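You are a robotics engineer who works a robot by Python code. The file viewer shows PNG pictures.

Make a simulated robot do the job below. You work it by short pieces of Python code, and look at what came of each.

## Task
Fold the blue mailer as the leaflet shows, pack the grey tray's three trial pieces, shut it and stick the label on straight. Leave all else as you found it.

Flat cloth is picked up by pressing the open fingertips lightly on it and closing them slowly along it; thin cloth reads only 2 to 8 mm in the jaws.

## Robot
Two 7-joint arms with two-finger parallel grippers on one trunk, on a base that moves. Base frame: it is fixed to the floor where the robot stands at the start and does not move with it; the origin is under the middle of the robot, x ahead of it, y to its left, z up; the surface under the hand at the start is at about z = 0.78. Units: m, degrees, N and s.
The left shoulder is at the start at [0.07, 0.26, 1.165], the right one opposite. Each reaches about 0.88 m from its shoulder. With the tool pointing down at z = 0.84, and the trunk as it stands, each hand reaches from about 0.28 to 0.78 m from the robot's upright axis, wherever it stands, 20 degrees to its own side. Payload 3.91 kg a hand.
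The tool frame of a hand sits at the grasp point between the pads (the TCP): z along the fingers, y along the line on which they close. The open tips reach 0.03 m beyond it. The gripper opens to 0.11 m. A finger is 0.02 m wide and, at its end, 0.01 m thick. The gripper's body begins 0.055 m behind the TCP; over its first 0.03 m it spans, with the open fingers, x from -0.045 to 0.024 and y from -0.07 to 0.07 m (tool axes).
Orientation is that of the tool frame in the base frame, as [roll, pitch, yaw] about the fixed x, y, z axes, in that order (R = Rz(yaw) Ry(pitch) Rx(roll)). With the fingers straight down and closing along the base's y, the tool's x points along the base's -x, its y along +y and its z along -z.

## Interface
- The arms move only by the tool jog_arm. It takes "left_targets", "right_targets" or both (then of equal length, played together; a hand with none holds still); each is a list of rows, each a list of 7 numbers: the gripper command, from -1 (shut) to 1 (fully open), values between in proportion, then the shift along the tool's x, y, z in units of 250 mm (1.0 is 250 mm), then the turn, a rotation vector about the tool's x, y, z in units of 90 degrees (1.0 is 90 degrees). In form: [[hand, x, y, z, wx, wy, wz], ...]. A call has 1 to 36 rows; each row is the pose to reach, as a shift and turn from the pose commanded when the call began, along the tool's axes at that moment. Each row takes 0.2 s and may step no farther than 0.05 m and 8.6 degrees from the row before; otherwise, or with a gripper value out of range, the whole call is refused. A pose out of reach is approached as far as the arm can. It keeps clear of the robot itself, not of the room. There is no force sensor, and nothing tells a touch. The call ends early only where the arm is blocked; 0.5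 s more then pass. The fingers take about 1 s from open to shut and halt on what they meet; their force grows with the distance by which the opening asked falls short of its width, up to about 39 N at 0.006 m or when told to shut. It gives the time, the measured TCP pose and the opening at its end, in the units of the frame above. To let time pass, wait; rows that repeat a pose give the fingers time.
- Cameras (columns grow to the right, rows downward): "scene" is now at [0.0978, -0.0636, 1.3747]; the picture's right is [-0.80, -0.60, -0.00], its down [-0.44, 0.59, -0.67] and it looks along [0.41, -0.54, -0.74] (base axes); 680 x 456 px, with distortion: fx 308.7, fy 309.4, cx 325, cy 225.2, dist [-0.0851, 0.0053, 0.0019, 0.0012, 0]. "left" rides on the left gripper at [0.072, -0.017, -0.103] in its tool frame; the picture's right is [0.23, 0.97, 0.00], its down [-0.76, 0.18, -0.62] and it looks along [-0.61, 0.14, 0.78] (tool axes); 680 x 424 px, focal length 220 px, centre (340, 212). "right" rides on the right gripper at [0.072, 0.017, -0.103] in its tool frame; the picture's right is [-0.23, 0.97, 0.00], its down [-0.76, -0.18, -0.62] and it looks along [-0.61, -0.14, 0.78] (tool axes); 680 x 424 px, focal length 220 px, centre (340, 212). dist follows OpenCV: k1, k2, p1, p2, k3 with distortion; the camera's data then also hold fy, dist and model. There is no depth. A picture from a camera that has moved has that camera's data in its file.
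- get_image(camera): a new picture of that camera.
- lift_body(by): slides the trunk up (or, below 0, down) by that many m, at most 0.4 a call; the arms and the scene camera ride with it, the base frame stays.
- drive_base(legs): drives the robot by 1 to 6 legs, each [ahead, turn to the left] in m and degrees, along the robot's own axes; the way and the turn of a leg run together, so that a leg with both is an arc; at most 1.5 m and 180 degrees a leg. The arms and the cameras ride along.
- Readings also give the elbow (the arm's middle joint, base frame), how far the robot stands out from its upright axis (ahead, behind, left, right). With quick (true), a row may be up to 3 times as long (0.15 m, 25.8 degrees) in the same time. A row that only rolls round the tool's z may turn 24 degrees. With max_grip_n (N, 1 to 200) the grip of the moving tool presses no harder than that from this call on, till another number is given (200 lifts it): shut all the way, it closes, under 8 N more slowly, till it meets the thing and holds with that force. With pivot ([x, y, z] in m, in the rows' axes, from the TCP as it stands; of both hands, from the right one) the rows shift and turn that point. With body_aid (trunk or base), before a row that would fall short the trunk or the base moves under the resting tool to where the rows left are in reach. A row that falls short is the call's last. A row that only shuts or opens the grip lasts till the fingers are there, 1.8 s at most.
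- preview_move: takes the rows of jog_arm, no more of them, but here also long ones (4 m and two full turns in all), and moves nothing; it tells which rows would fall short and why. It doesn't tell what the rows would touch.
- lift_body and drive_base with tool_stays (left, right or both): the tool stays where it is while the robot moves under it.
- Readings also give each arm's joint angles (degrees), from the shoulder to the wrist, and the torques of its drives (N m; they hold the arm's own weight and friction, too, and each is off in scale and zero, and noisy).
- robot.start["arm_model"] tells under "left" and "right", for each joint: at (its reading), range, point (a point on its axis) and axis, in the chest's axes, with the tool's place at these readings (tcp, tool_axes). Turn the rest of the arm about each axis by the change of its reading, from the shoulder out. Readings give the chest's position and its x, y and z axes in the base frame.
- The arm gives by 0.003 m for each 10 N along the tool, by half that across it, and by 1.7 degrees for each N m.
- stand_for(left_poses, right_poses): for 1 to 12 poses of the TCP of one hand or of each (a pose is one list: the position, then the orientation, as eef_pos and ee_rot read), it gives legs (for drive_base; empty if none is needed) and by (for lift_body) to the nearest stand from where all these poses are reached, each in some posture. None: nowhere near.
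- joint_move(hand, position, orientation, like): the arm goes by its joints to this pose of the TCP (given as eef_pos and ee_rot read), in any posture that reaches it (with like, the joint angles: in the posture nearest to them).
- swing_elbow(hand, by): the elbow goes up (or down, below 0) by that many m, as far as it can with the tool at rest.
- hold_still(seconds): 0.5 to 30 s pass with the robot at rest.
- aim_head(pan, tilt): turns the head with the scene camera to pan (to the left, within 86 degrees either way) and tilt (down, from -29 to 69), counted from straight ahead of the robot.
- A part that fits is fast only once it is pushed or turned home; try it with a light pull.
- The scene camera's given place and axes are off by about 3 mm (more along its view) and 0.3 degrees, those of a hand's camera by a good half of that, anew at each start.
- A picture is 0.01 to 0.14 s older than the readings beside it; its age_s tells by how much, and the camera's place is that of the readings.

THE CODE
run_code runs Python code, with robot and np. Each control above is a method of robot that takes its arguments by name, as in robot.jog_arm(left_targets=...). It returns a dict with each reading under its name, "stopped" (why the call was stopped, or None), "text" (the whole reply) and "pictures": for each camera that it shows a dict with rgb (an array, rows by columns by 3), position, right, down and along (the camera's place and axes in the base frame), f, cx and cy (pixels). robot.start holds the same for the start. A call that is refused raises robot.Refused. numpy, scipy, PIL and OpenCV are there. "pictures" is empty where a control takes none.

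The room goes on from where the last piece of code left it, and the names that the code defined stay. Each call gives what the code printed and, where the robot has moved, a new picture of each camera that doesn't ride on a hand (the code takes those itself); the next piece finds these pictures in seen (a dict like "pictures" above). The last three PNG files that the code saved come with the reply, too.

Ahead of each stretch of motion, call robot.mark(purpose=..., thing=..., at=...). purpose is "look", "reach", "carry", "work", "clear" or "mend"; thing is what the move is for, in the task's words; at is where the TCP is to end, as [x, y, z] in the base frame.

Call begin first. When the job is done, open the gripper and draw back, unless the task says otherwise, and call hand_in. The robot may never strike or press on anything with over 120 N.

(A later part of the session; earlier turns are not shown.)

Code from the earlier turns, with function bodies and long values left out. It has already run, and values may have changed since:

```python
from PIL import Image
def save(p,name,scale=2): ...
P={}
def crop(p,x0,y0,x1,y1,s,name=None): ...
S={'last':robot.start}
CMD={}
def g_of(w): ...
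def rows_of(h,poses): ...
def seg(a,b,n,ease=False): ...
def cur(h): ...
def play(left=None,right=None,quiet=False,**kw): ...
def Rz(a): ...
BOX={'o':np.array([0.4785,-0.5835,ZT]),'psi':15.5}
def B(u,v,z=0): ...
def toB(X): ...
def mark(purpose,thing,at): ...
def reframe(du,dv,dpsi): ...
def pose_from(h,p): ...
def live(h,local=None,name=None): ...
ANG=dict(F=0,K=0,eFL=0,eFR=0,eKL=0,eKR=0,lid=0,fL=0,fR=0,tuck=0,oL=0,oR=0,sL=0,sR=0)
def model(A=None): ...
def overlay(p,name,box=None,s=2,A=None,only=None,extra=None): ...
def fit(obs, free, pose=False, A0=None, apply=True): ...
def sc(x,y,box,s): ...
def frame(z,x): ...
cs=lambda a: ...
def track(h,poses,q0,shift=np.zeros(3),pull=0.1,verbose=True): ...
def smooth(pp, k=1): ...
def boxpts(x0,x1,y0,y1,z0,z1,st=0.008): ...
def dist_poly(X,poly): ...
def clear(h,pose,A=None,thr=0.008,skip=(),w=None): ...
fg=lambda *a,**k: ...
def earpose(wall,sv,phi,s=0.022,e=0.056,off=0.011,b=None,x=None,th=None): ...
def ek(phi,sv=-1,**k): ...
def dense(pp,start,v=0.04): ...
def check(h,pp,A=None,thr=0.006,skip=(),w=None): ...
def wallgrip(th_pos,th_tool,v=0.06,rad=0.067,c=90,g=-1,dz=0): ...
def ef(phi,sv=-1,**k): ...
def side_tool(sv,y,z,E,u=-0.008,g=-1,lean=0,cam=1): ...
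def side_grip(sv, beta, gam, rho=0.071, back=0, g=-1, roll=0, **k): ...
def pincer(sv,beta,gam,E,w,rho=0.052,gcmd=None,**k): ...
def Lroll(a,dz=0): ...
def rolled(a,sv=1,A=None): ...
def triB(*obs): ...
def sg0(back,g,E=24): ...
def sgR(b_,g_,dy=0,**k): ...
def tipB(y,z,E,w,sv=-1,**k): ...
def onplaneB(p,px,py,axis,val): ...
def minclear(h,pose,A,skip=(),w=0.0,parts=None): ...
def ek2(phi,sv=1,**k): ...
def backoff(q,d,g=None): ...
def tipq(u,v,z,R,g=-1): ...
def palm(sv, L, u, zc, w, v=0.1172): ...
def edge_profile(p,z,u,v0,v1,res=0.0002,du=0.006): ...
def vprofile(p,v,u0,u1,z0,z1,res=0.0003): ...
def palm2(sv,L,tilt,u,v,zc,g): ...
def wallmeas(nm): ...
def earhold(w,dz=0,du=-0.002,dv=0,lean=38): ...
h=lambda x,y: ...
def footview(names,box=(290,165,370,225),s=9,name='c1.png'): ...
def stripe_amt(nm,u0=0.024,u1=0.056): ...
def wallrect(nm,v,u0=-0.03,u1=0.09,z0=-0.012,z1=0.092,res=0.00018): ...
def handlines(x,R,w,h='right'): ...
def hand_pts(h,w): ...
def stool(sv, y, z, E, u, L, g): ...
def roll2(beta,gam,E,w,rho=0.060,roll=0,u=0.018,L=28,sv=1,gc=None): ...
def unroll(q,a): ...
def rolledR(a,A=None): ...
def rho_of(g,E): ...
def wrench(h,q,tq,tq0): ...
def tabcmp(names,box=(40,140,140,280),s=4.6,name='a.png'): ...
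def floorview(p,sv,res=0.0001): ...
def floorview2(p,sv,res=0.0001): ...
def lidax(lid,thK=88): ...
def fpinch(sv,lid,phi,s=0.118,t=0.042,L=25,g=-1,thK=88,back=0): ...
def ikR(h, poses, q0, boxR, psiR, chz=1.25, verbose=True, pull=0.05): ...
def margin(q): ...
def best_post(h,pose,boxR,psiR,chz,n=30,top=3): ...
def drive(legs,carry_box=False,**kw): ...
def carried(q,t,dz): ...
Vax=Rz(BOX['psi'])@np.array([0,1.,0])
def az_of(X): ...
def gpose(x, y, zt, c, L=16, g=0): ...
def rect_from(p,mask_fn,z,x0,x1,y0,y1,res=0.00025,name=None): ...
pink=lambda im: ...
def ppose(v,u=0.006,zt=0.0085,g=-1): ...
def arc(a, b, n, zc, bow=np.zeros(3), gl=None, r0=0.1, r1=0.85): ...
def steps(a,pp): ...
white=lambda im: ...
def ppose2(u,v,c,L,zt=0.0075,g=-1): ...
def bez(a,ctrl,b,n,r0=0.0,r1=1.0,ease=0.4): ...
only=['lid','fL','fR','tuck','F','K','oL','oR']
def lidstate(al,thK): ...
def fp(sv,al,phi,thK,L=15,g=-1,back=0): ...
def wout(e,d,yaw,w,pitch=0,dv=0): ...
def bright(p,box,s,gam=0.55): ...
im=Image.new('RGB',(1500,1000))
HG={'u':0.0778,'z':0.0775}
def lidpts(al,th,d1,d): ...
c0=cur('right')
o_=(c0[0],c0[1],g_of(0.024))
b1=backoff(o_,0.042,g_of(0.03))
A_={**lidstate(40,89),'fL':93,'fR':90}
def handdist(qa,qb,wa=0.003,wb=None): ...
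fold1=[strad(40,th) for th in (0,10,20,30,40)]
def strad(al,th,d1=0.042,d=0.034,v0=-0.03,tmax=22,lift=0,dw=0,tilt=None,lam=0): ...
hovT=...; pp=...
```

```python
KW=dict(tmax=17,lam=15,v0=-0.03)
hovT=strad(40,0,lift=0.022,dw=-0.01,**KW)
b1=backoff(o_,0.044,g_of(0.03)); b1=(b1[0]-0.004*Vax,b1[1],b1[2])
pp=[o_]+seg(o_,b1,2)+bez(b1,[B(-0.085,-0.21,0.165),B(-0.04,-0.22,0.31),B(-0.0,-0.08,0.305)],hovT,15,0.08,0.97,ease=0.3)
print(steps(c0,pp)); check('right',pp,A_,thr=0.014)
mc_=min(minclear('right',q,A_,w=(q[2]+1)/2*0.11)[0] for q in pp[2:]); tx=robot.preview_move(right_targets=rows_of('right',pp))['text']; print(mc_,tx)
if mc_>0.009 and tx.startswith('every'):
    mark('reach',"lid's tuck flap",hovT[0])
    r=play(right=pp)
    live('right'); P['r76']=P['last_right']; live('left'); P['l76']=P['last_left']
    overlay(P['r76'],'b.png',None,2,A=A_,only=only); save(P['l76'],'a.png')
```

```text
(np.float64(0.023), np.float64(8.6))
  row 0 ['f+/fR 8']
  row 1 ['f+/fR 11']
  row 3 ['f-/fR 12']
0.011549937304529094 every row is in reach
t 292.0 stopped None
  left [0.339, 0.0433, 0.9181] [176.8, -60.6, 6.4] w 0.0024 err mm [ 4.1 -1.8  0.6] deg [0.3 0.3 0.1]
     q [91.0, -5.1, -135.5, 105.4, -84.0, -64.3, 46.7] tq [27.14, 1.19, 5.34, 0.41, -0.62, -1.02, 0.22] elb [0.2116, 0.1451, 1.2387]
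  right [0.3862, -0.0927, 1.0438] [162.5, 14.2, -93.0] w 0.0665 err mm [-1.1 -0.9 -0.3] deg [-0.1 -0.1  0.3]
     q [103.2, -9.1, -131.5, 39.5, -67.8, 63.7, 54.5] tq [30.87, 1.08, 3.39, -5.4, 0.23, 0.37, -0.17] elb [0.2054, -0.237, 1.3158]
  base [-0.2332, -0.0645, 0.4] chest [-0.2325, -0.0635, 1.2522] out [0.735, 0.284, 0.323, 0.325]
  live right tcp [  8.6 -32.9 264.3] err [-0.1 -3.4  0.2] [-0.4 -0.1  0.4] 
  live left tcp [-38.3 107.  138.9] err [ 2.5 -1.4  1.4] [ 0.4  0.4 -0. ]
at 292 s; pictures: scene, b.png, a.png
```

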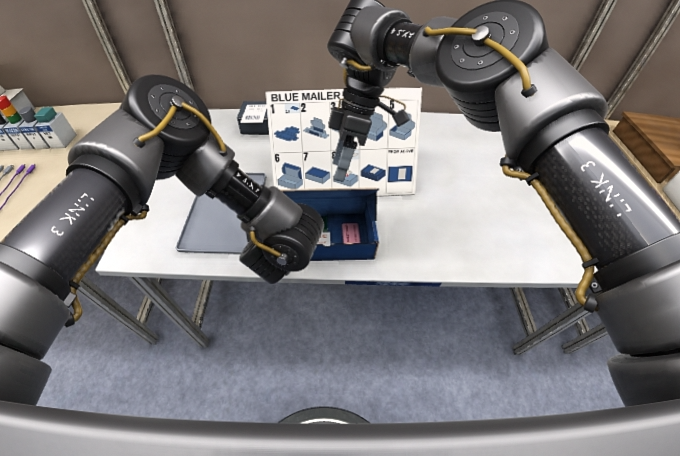

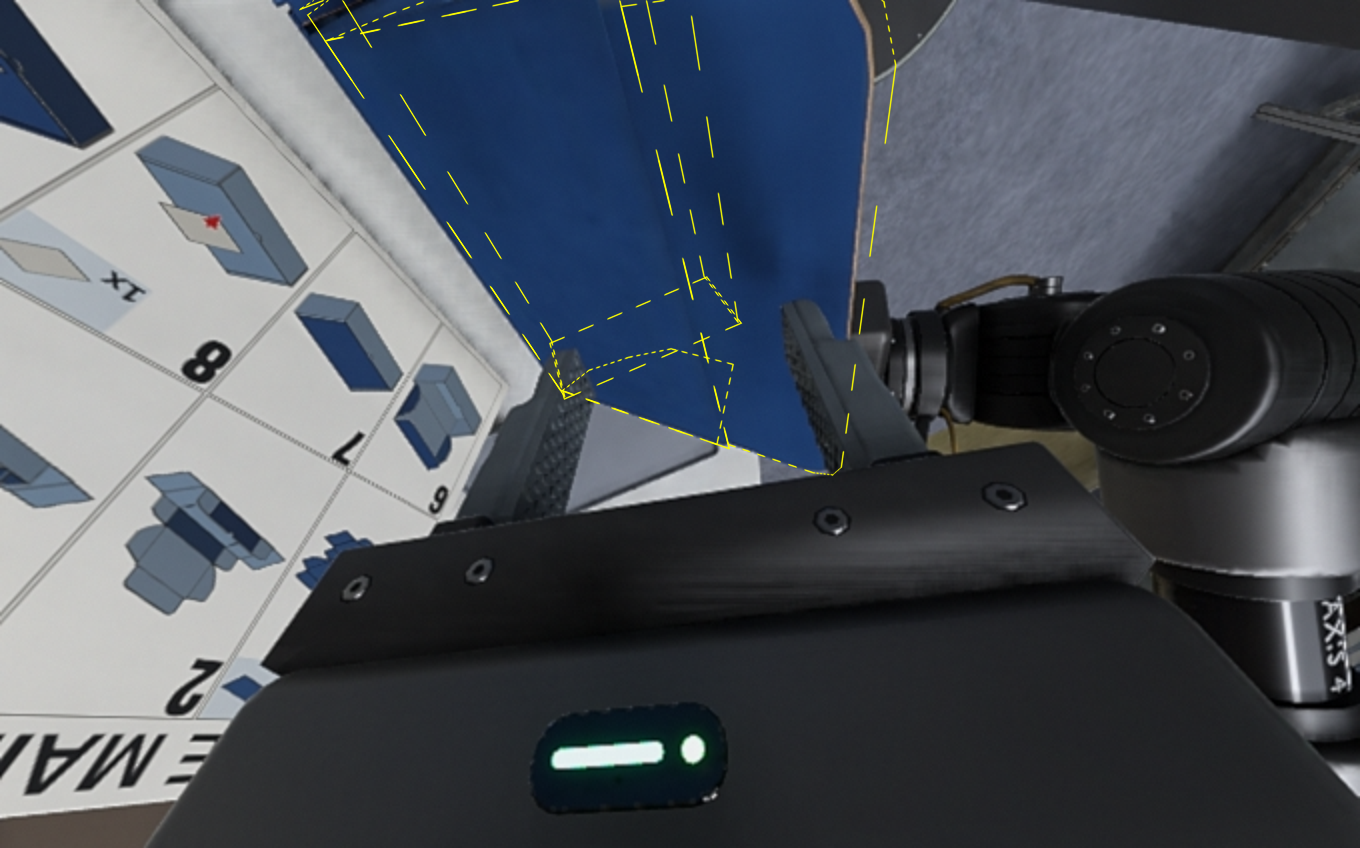

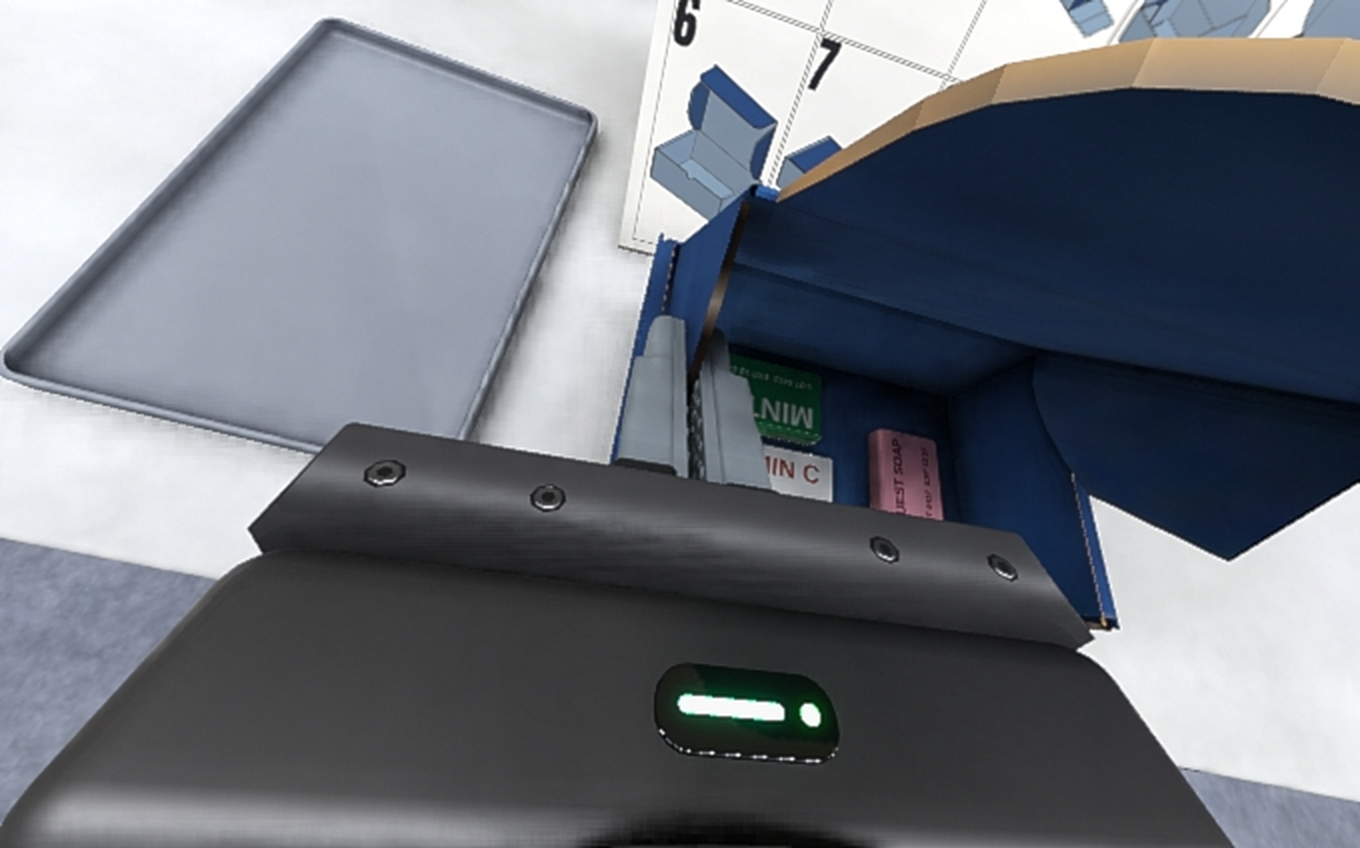

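```python
reframe(0.0025,0,0.7); Uax=Rz(BOX['psi'])@np.array([1.,0,0]); Vax=Rz(BOX['psi'])@np.array([0,1.,0])
c0=cur('right'); k0=strad(40,0,lift=0.003,dw=-0.008,**KW)
pp=seg(c0,k0,2)+[strad(40,th,dw=-0.008+0.004*th/40,**KW) for th in (7,15,23,31,37,41)]
mark('work',"lid's tuck flap: fold it down",pp[-1][0])
r=play(left=[cur('left')],right=pp,max_grip_n=200)
live('right'); P['r77']=P['last_right']; live('left'); P['l77']=P['last_left']
A_={**lidstate(40,89),'fL':93,'fR':88,'tuck':41}
overlay(P['r77'],'b.png',None,2,A=A_,only=only); overlay(P['l77'],'a.png',None,2,A=A_,only=only)
```

```text
t 294.0 stopped None
  left [0.3373, 0.0441, 0.917] [176.5, -60.9, 6.5] w 0.002 err mm [ 2.4 -1.  -0.5] deg [ 0.2  0.  -0.1]
     q [90.8, -5.1, -135.7, 105.1, -83.8, -64.8, 46.6] tq [29.76, 0.74, 6.09, -0.02, -1.14, -1.46, 0.21] elb [0.2132, 0.1472, 1.2359]
  right [0.3694, -0.0938, 0.9984] [161.7, 14.3, -92.7] w 0.0699 err mm [-1.2 -1.6  1.6] deg [0.  0.7 0.1]
     q [98.6, -5.5, -123.2, 44.6, -69.2, 52.9, 54.8] tq [26.53, 1.11, 2.57, -3.02, 0.53, -1.27, -0.22] elb [0.2104, -0.2552, 1.2888]
  base [-0.2333, -0.0645, 0.4] chest [-0.2328, -0.0621, 1.253] out [0.721, 0.284, 0.323, 0.323]
  live right tcp [-11. -32. 220.] err [-0.1 -2.5  3.1] [-0.2  0.7  0.1] 
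  live left tcp [-39.5 107.5 137.4] err [ 2.5 -1.5 -0.1] [ 0.2  0.1 -0.1]
at 294 s; pictures: scene, b.png, a.png
```

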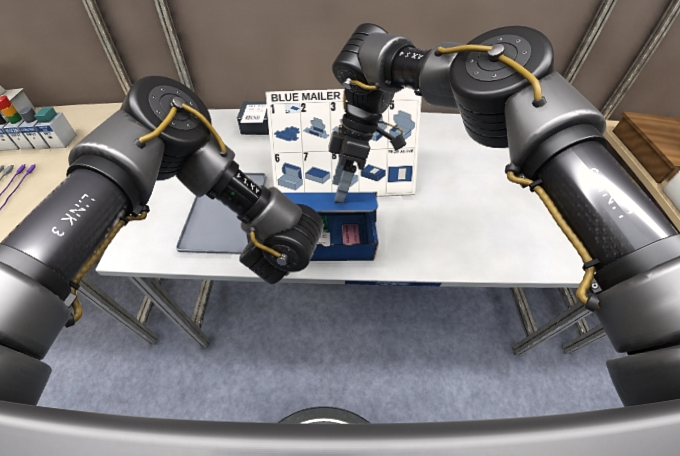

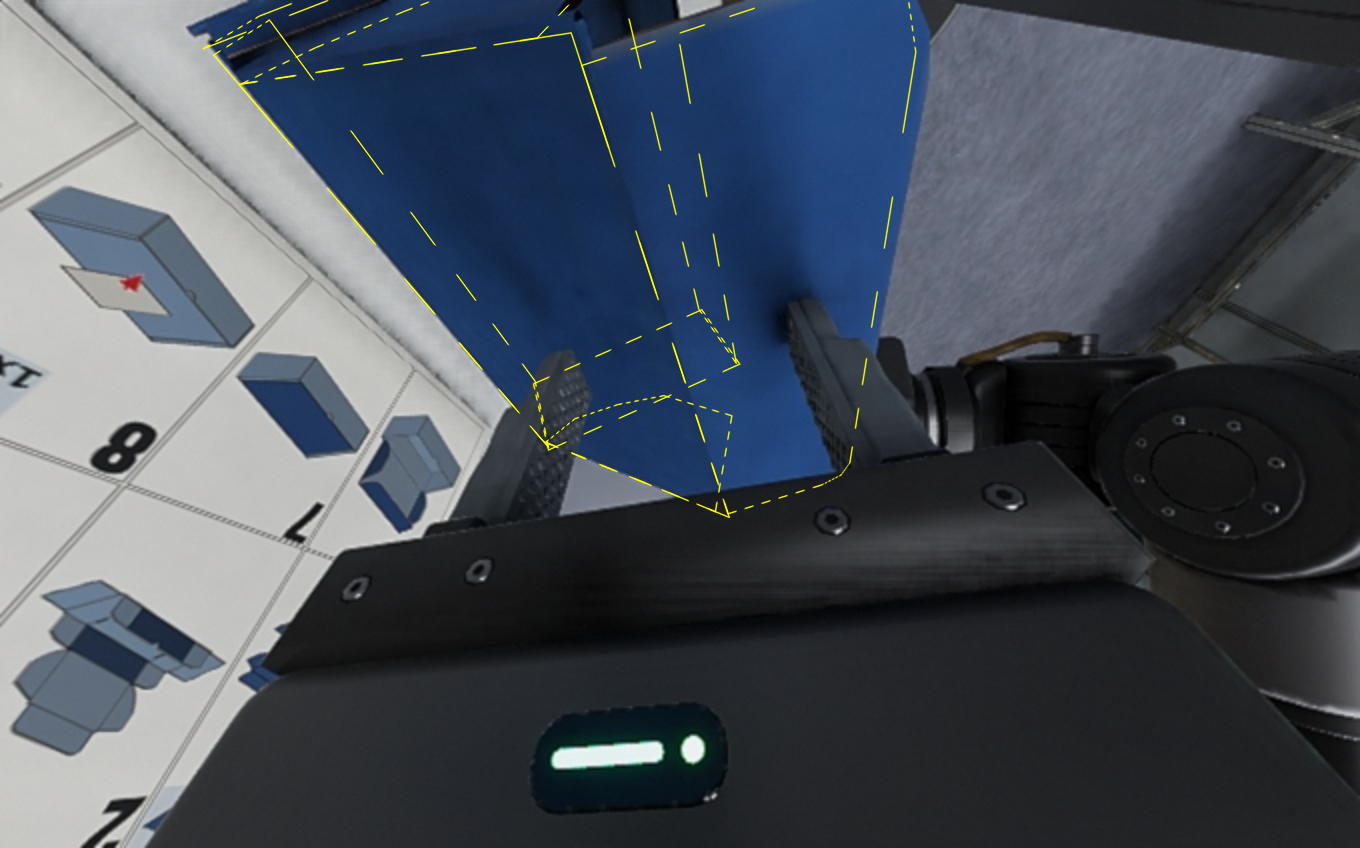

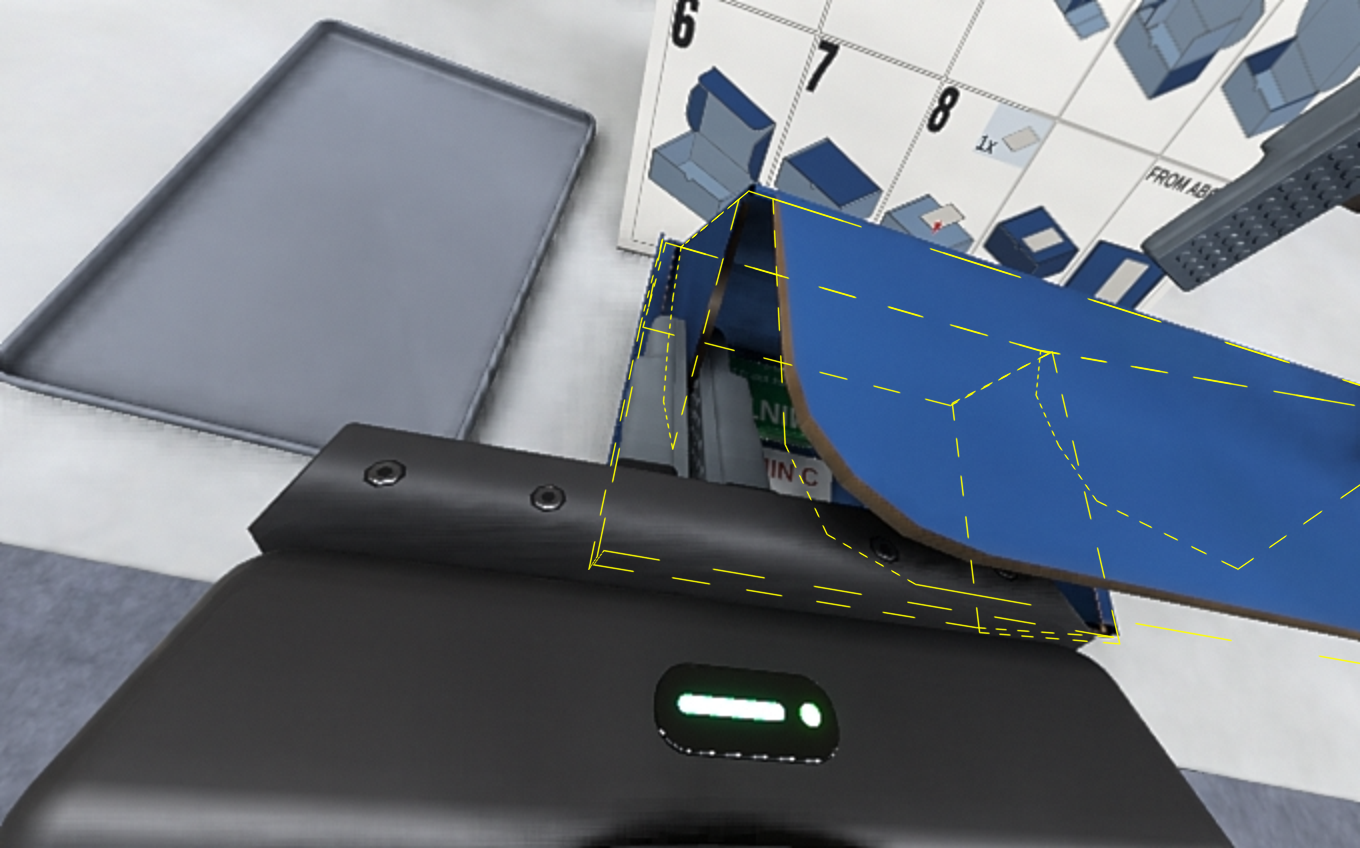

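```python
c0=cur('right'); q=(c0[0]+[0,0,-0.0035],c0[1],c0[2])
e=cur('left')
W_=[e,wout(e,0.0,1,0.02),wout(e,0.004,4,0.028),wout(e,0.012,11,0.032),wout(e,0.024,18,0.034),wout(e,0.038,24,0.034),wout(e,0.046,28,0.034,3,0.02),wout(e,0.048,31,0.034,7,0.05)]
print(robot.preview_move(left_targets=rows_of('left',W_))['text'])
mark('clear',"lid's left side flap",W_[-1][0])
r=play(left=W_,right=[q])
live('right'); P['r78']=P['last_right']; live('left'); P['l78']=P['last_left']
A_={**lidstate(40,89),'fL':88,'fR':88,'tuck':41}
overlay(P['r78'],'b.png',None,2,A=A_,only=only); overlay(P['l78'],'a.png',None,2,A=A_,only=only)
```

```text
every row is in reach
t 298.2 stopped None
  left [0.2957, 0.1056, 0.9417] [145.9, -54.0, 6.0] w 0.0338 err mm [-0.  -3.3  0.8] deg [-0.1 -0.1 -0.2]
     q [66.8, 51.2, -105.1, 122.6, 7.1, -40.9, -83.3] tq [20.55, 5.31, 8.74, 3.3, 1.27, 0.32, 0.08] elb [0.0658, 0.4768, 1.1403]
  right [0.3706, -0.0943, 0.9941] [162.5, 14.2, -92.5] w 0.0693 err mm [ 0.  -2.1  0.8] deg [-0.1 -0.1  0.1]
     q [98.3, -4.7, -121.8, 45.9, -69.0, 50.5, 55.3] tq [30.01, 0.29, 4.67, -3.33, 0.2, -0.3, -0.12] elb [0.2134, -0.262, 1.2867]
  base [-0.2332, -0.0645, 0.4] chest [-0.2319, -0.0626, 1.2495] out [0.719, 0.284, 0.609, 0.323]
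  live right tcp [-10.4 -33.  214.7] err [ 0.4 -3.4  1.4] [-0.3 -0.   0.2] 
  live left tcp [-79.1 172.2 161.5] err [-0.1 -1.9  0.7] [ 0.   0.  -0.4]
at 298 s; pictures: scene, b.png, a.png
```

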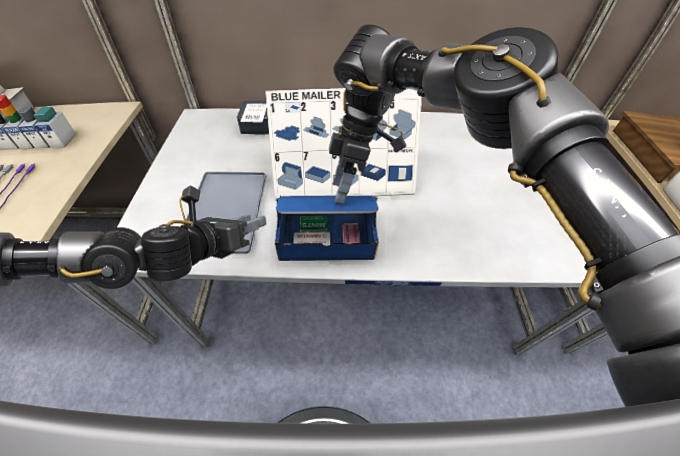

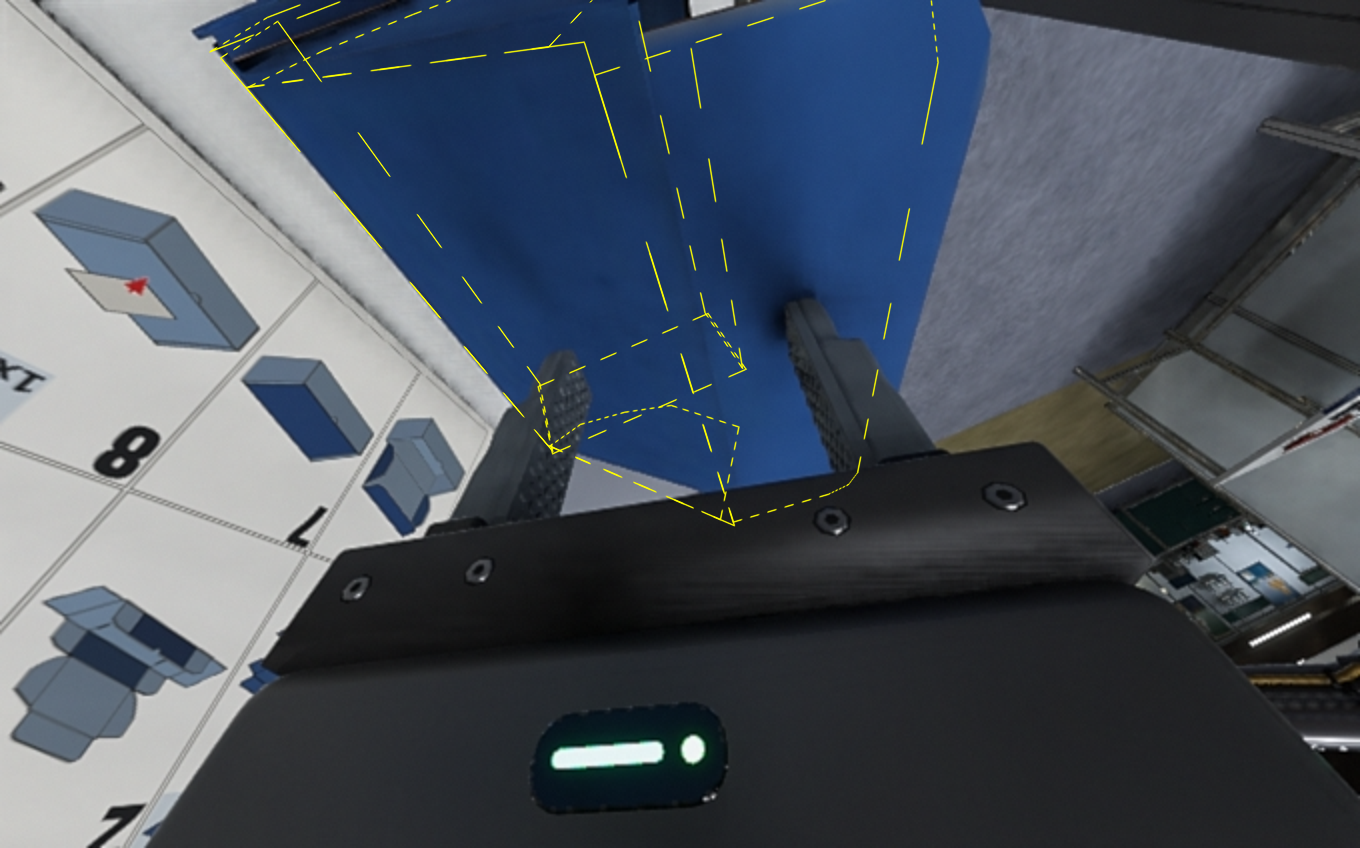

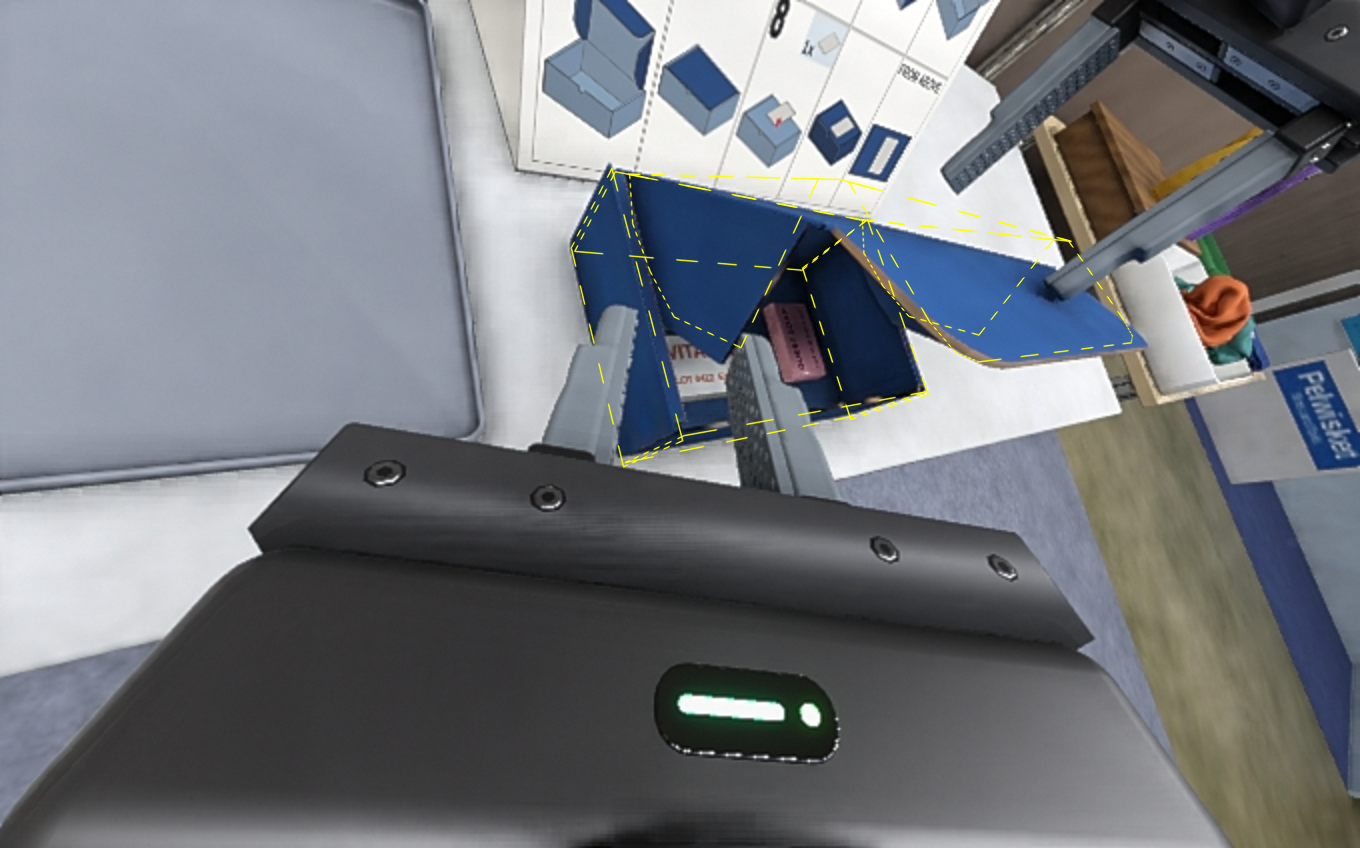

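```python
crop(P['l78'],270,70,590,250,4.5,'a.png')
ANG.update(K=89,lid=46,fL=88,fR=88,tuck=27)
obs=[(P['l78'],'fL',4,*h(728,361)),(P['l78'],'tuck',0,*h(833,229)),(P['l78'],'oL',1,*h(611,166)),(P['l78'],'oL',0,*h(570,246)),(P['l78'],'oL',3,*h(620,460)),(P['l78'],'oR',2,*h(926,393)),(P['l78'],'tuck',3,*h(1000,366)),(P['l78'],'tuck',4,*h(1146,346)),(P['r78'],'tuck',4,*h(990,38)),(P['r78'],'oR',1,*h(195,33))]
fit(obs,['lid','tuck','fL'],pose=True)
overlay(P['l78'],'b.png',(270,70,590,250),4.5,only=only)
x,R=pose_from('right',P['r78']); w=S['last']['right_width']
for sg in (1,-1): print(np.round(toB(x+R@np.array([0.008,sg*w/2,0.029]))*1000,1))
print(np.round(np.array(lidpts(ANG['K']+ANG['lid']-90,ANG['tuck'],0.042,0.034))*1000,1), np.round(Rz(-BOX['psi'])@CMD['left'][1],2))
```

```text
{'lid': np.float64(47.5), 'tuck': np.float64(20.6), 'fL': np.float64(89.3), 'du': np.float64(2.0), 'dv': np.float64(-3.3), 'dpsi': np.float64(-0.8)} res [ 0.   0.8  0.6 -0.3  3.  -1.1  2.8 -1.3  2.4  0.1  1.5  0.1  1.5  1.8
  1.5  2.4 -1.8  2.  -0.8  0.6]
[-54.  -30.9 196.1]
[ 12.3 -29.9 175.9]
[[  0.3 152.7]
 [-61.9 195.1]
 [-31.  180.7]
 [-95.5 208. ]] [[ 0.59 -0.38  0.72]
 [ 0.05 -0.87 -0.5 ]
 [ 0.81  0.33 -0.49]]
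at 298 s; pictures: a.png, b.png
```

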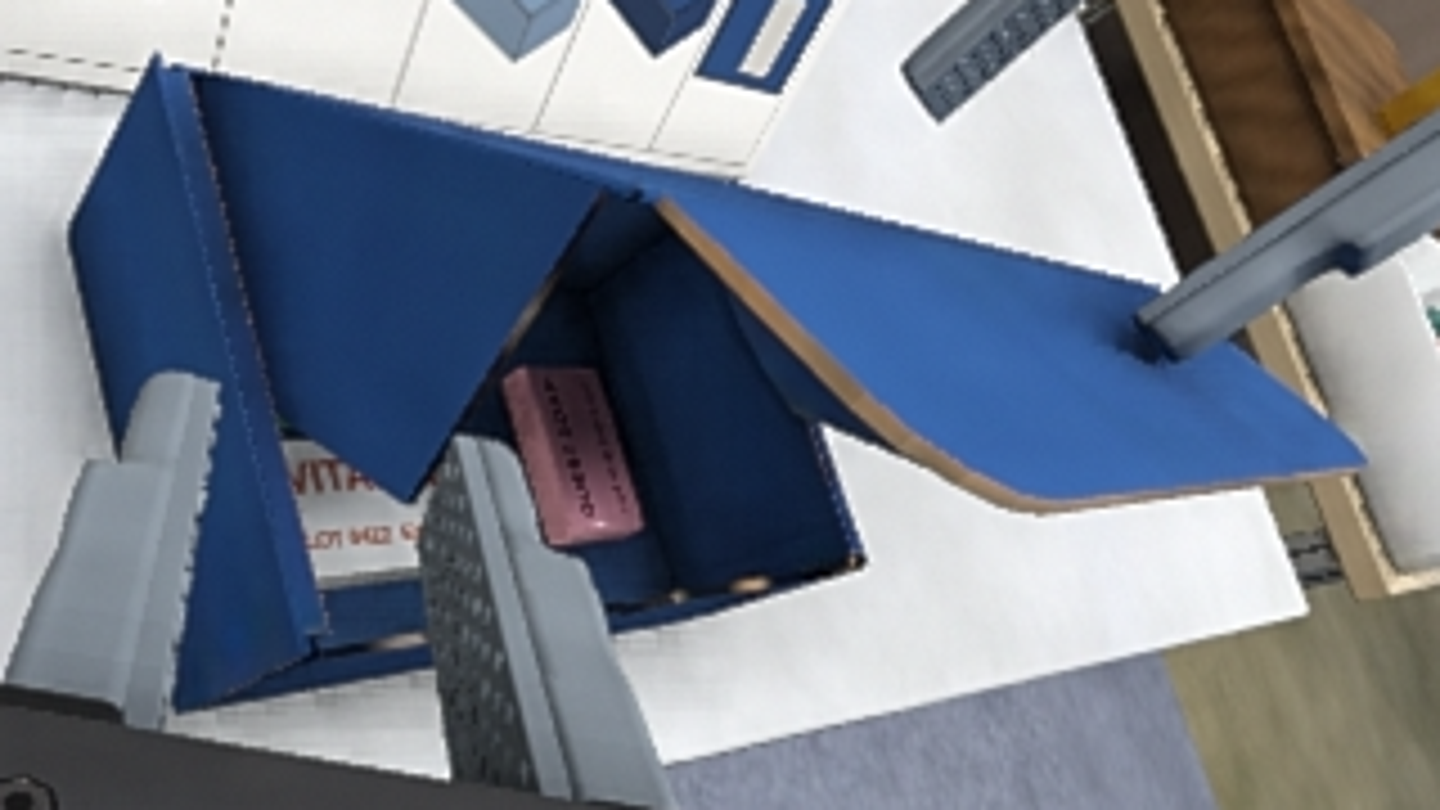

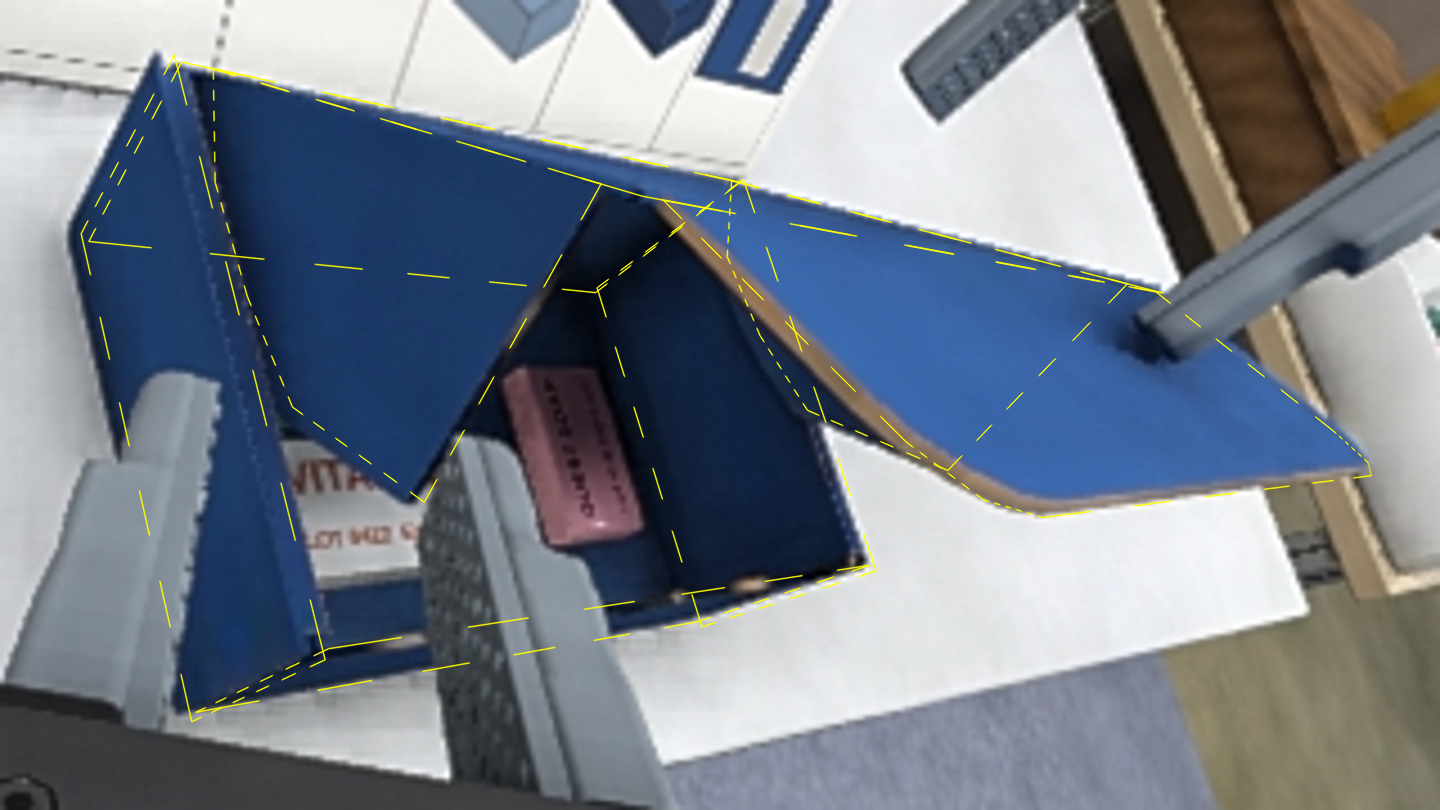

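```python
reframe(0,0.0025,0.3); Uax=Rz(BOX['psi'])@np.array([1.,0,0]); Vax=Rz(BOX['psi'])@np.array([0,1.,0])
print('corner by left cam',onplaneB(P['l78'],*sc(412,500,(270,70,590,250),4.5),1,0.111),np.round(model()['fL'][4]*1000,1))
def stop_pose(al,gap=0.002,ins=0.018,s=0.110,g=-1):
    o,er,n=lidax(al+1,89); z=-0.866*np.array([0,1,0.])-0.5*er
    tip=o+s*er+(0.075+gap)*n+np.array([0,0.110,0])+ins*z
    return B(*(tip-0.03*z)),frame(z,-n),g
sp=stop_pose(47); pre=stop_pose(47,0.003,-0.018)
c0=cur('left')
pp=smooth(seg(c0,pre,5)+seg(pre,sp,3,True),1)
pp=[(p_,R_,g_) for (p_,R_,_),g_ in zip(pp,[-0.6,-0.9]+[-1]*6)]
print(steps(c0,pp)); check('left',pp,None,thr=0.008)
print(clear('left',sp,{'tuck':95},thr=0.02))
print(robot.preview_move(left_targets=rows_of('left',pp))['text'])
```

```text
corner by left cam [-53.9 111.  113. ] [-55.4 110.8 113.8]
(np.float64(0.013), np.float64(6.1))
  row 5 ['f+/fL 4', 'f-/fL 6', 'f-/oL 7']
  row 6 ['f+/fL 3', 'f-/fL 3', 'f-/oL 7', 'f-/iL 5']
  row 7 ['f+/fL 3', 'f-/fL 3', 'f-/oL 6', 'f-/iL 5']
['f+/F 18', 'f+/eFL 17', 'f+/fL 3', 'f+/tuck 19', 'f+/oL 14', 'f+/iL 12', 'f-/F 18', 'f-/eFL 9', 'f-/fL 3', 'f-/oL 6', 'f-/iL 5']
every row is in reach
at 298 s; pictures: scene
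```

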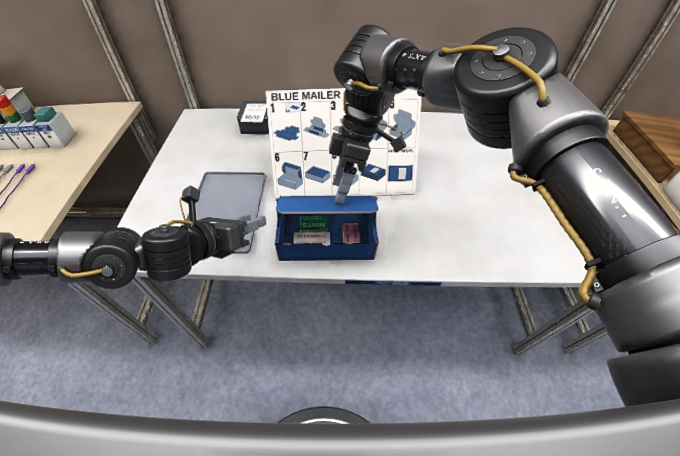

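```python
sp=stop_pose(47,0.002,0.016,0.114); pre=stop_pose(47,0.003,-0.02,0.114)
pp=smooth(seg(c0,pre,5)+seg(pre,sp,3,True),1)
pp=[(p_,R_,g_) for (p_,R_,_),g_ in zip(pp,[-0.7,-1]+[-1]*6)]
mark('reach',"lid's left side flap: prop it from below",sp[0])
r=play(left=pp)
live('left'); P['l79']=P['last_left']
overlay(P['l79'],'a.png',None,2,only=only)
```

```text
t 300.1 stopped None
  left [0.3187, 0.0574, 0.8828] [119.9, -46.8, 1.4] w 0.0001 err mm [ 2.4 -0.  -0.4] deg [-0.1  0.2 -0.1]
     q [62.2, 43.5, -104.3, 95.7, 6.7, 7.8, -78.9] tq [23.44, 4.75, 10.34, 2.32, 1.45, 0.44, 0.03] elb [0.0905, 0.4388, 1.1034]
  right [0.3709, -0.0943, 0.994] [162.5, 14.3, -92.5] w 0.0692 err mm [ 0.3 -2.1  0.7] deg [-0.  -0.1  0.1]
     q [98.3, -4.7, -121.7, 45.8, -69.0, 50.5, 55.3] tq [29.89, 0.21, 3.99, -3.21, 0.19, -0.15, -0.16] elb [0.2134, -0.262, 1.2867]
  base [-0.2332, -0.0645, 0.4] chest [-0.2317, -0.0628, 1.2495] out [0.72, 0.284, 0.576, 0.323]
  live left tcp [-61.7 122.1 103.7] err [ 1.5 -0.   0.5] [-0.   0.2 -0.1]
at 300 s; pictures: scene, a.png
```

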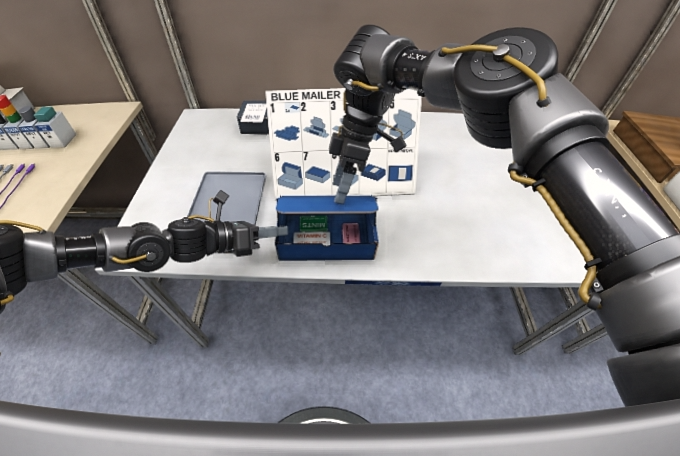

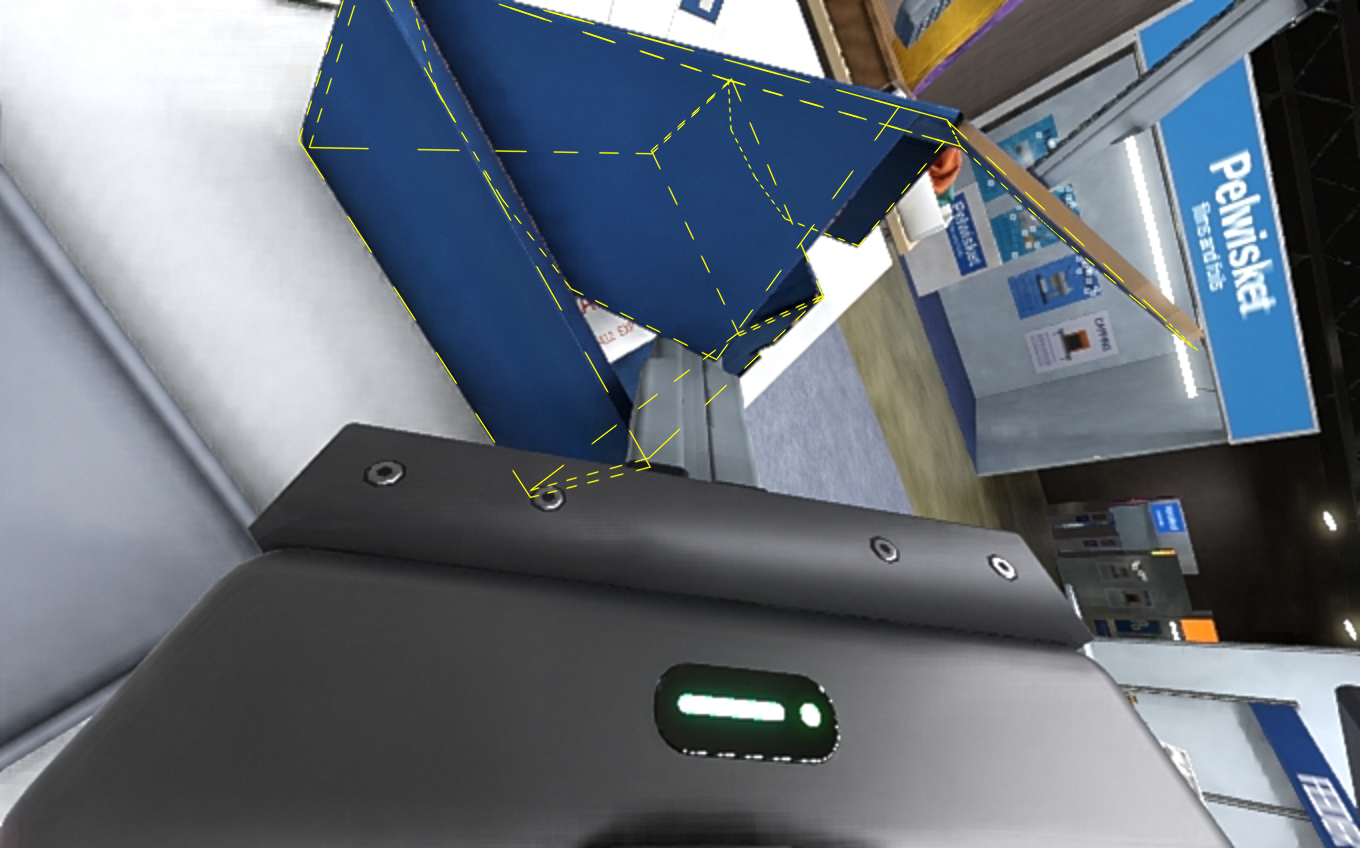

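```python
c0=cur('right')
def st2(al,th,**k):
    q=strad(al,th,**{**KW,**k}); return (q[0]+[0,0,-0.0015],q[1],q[2])
ths=(27,34,42,50,58,66,74,82,89,95)
pp=[st2(47.3,th,d=0.028+0.003*(th-22)/73,dw=0.003) for th in ths]
print(np.round(toB(c0[0])*1000,1),(c0[2]+1)/2*0.11); 
for q in pp: print(np.round(toB(q[0])*1000,1),round((q[2]+1)/2*0.11,4),np.round(Rz(-BOX['psi'])@q[1][:,2],2))
print(steps(c0,pp))
mark('work',"lid's tuck flap: fold it in",pp[-1][0])
r=play(right=pp)
live('right'); P['r80']=P['last_right']; live('left'); P['l80']=P['last_left']
A_={'tuck':95,'lid':48.3}
overlay(P['r80'],'b.png',None,2,A=A_,only=only); overlay(P['l80'],'a.png',None,2,A=A_,only=only)
```

```text
[-12.7 -28.9 213.3] 0.06821704589891517
[-16.3 -29.5 203.9] 0.0719 [-0.28  0.26 -0.92]
[-17.8 -29.5 200.7] 0.0713 [-0.28  0.26 -0.92]
[-19.2 -29.5 196.9] 0.0702 [-0.28  0.26 -0.92]
[-20.1 -29.5 193.1] 0.0688 [-0.28  0.26 -0.92]
[-20.6 -29.5 189.2] 0.067 [-0.28  0.26 -0.92]
[-21.1 -29.5 186.2] 0.0649 [-0.26  0.26 -0.93]
[-22.  -29.5 184.7] 0.0625 [-0.21  0.26 -0.94]
[-22.6 -29.5 183.3] 0.0598 [-0.16  0.26 -0.95]
[-22.8 -29.5 182. ] 0.0572 [-0.11  0.26 -0.96]
[-22.9 -29.5 181. ] 0.0548 [-0.07  0.26 -0.96]
(np.float64(0.01), np.float64(3.3))
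t 302.6 stopped None
  left [0.3193, 0.0549, 0.884] [120.0, -46.9, 1.5] w 0.0001 err mm [ 3.  -2.5  0.8] deg [-0.   0.1  0.1]
     q [62.1, 43.4, -104.3, 95.7, 6.7, 7.7, -78.9] tq [23.62, 4.96, 9.2, 3.14, 1.4, 0.57, 0.17] elb [0.0901, 0.4384, 1.1048]
  right [0.3578, -0.0945, 0.9613] [175.8, 14.8, -89.5] w 0.0553 err mm [-2.6 -1.3  0.3] deg [-0.2 -0.2  0.2]
     q [94.9, 6.9, -108.2, 69.7, -63.0, 20.8, 66.2] tq [29.33, 0.3, 7.72, -1.28, 0.57, -0.58, -0.13] elb [0.2186, -0.3342, 1.2746]
  base [-0.2333, -0.0645, 0.4] chest [-0.2323, -0.0627, 1.2496] out [0.659, 0.284, 0.575, 0.354]
  live right tcp [-24.4 -31.  181.3] err [-1.5 -1.4  0.4] [-0.3  0.1  0.2] 
  live left tcp [-60.4 122.8 104.2] err [2.8 0.7 1. ] [ 0.1  0.  -0.1]
at 303 s; pictures: scene, b.png, a.png
```

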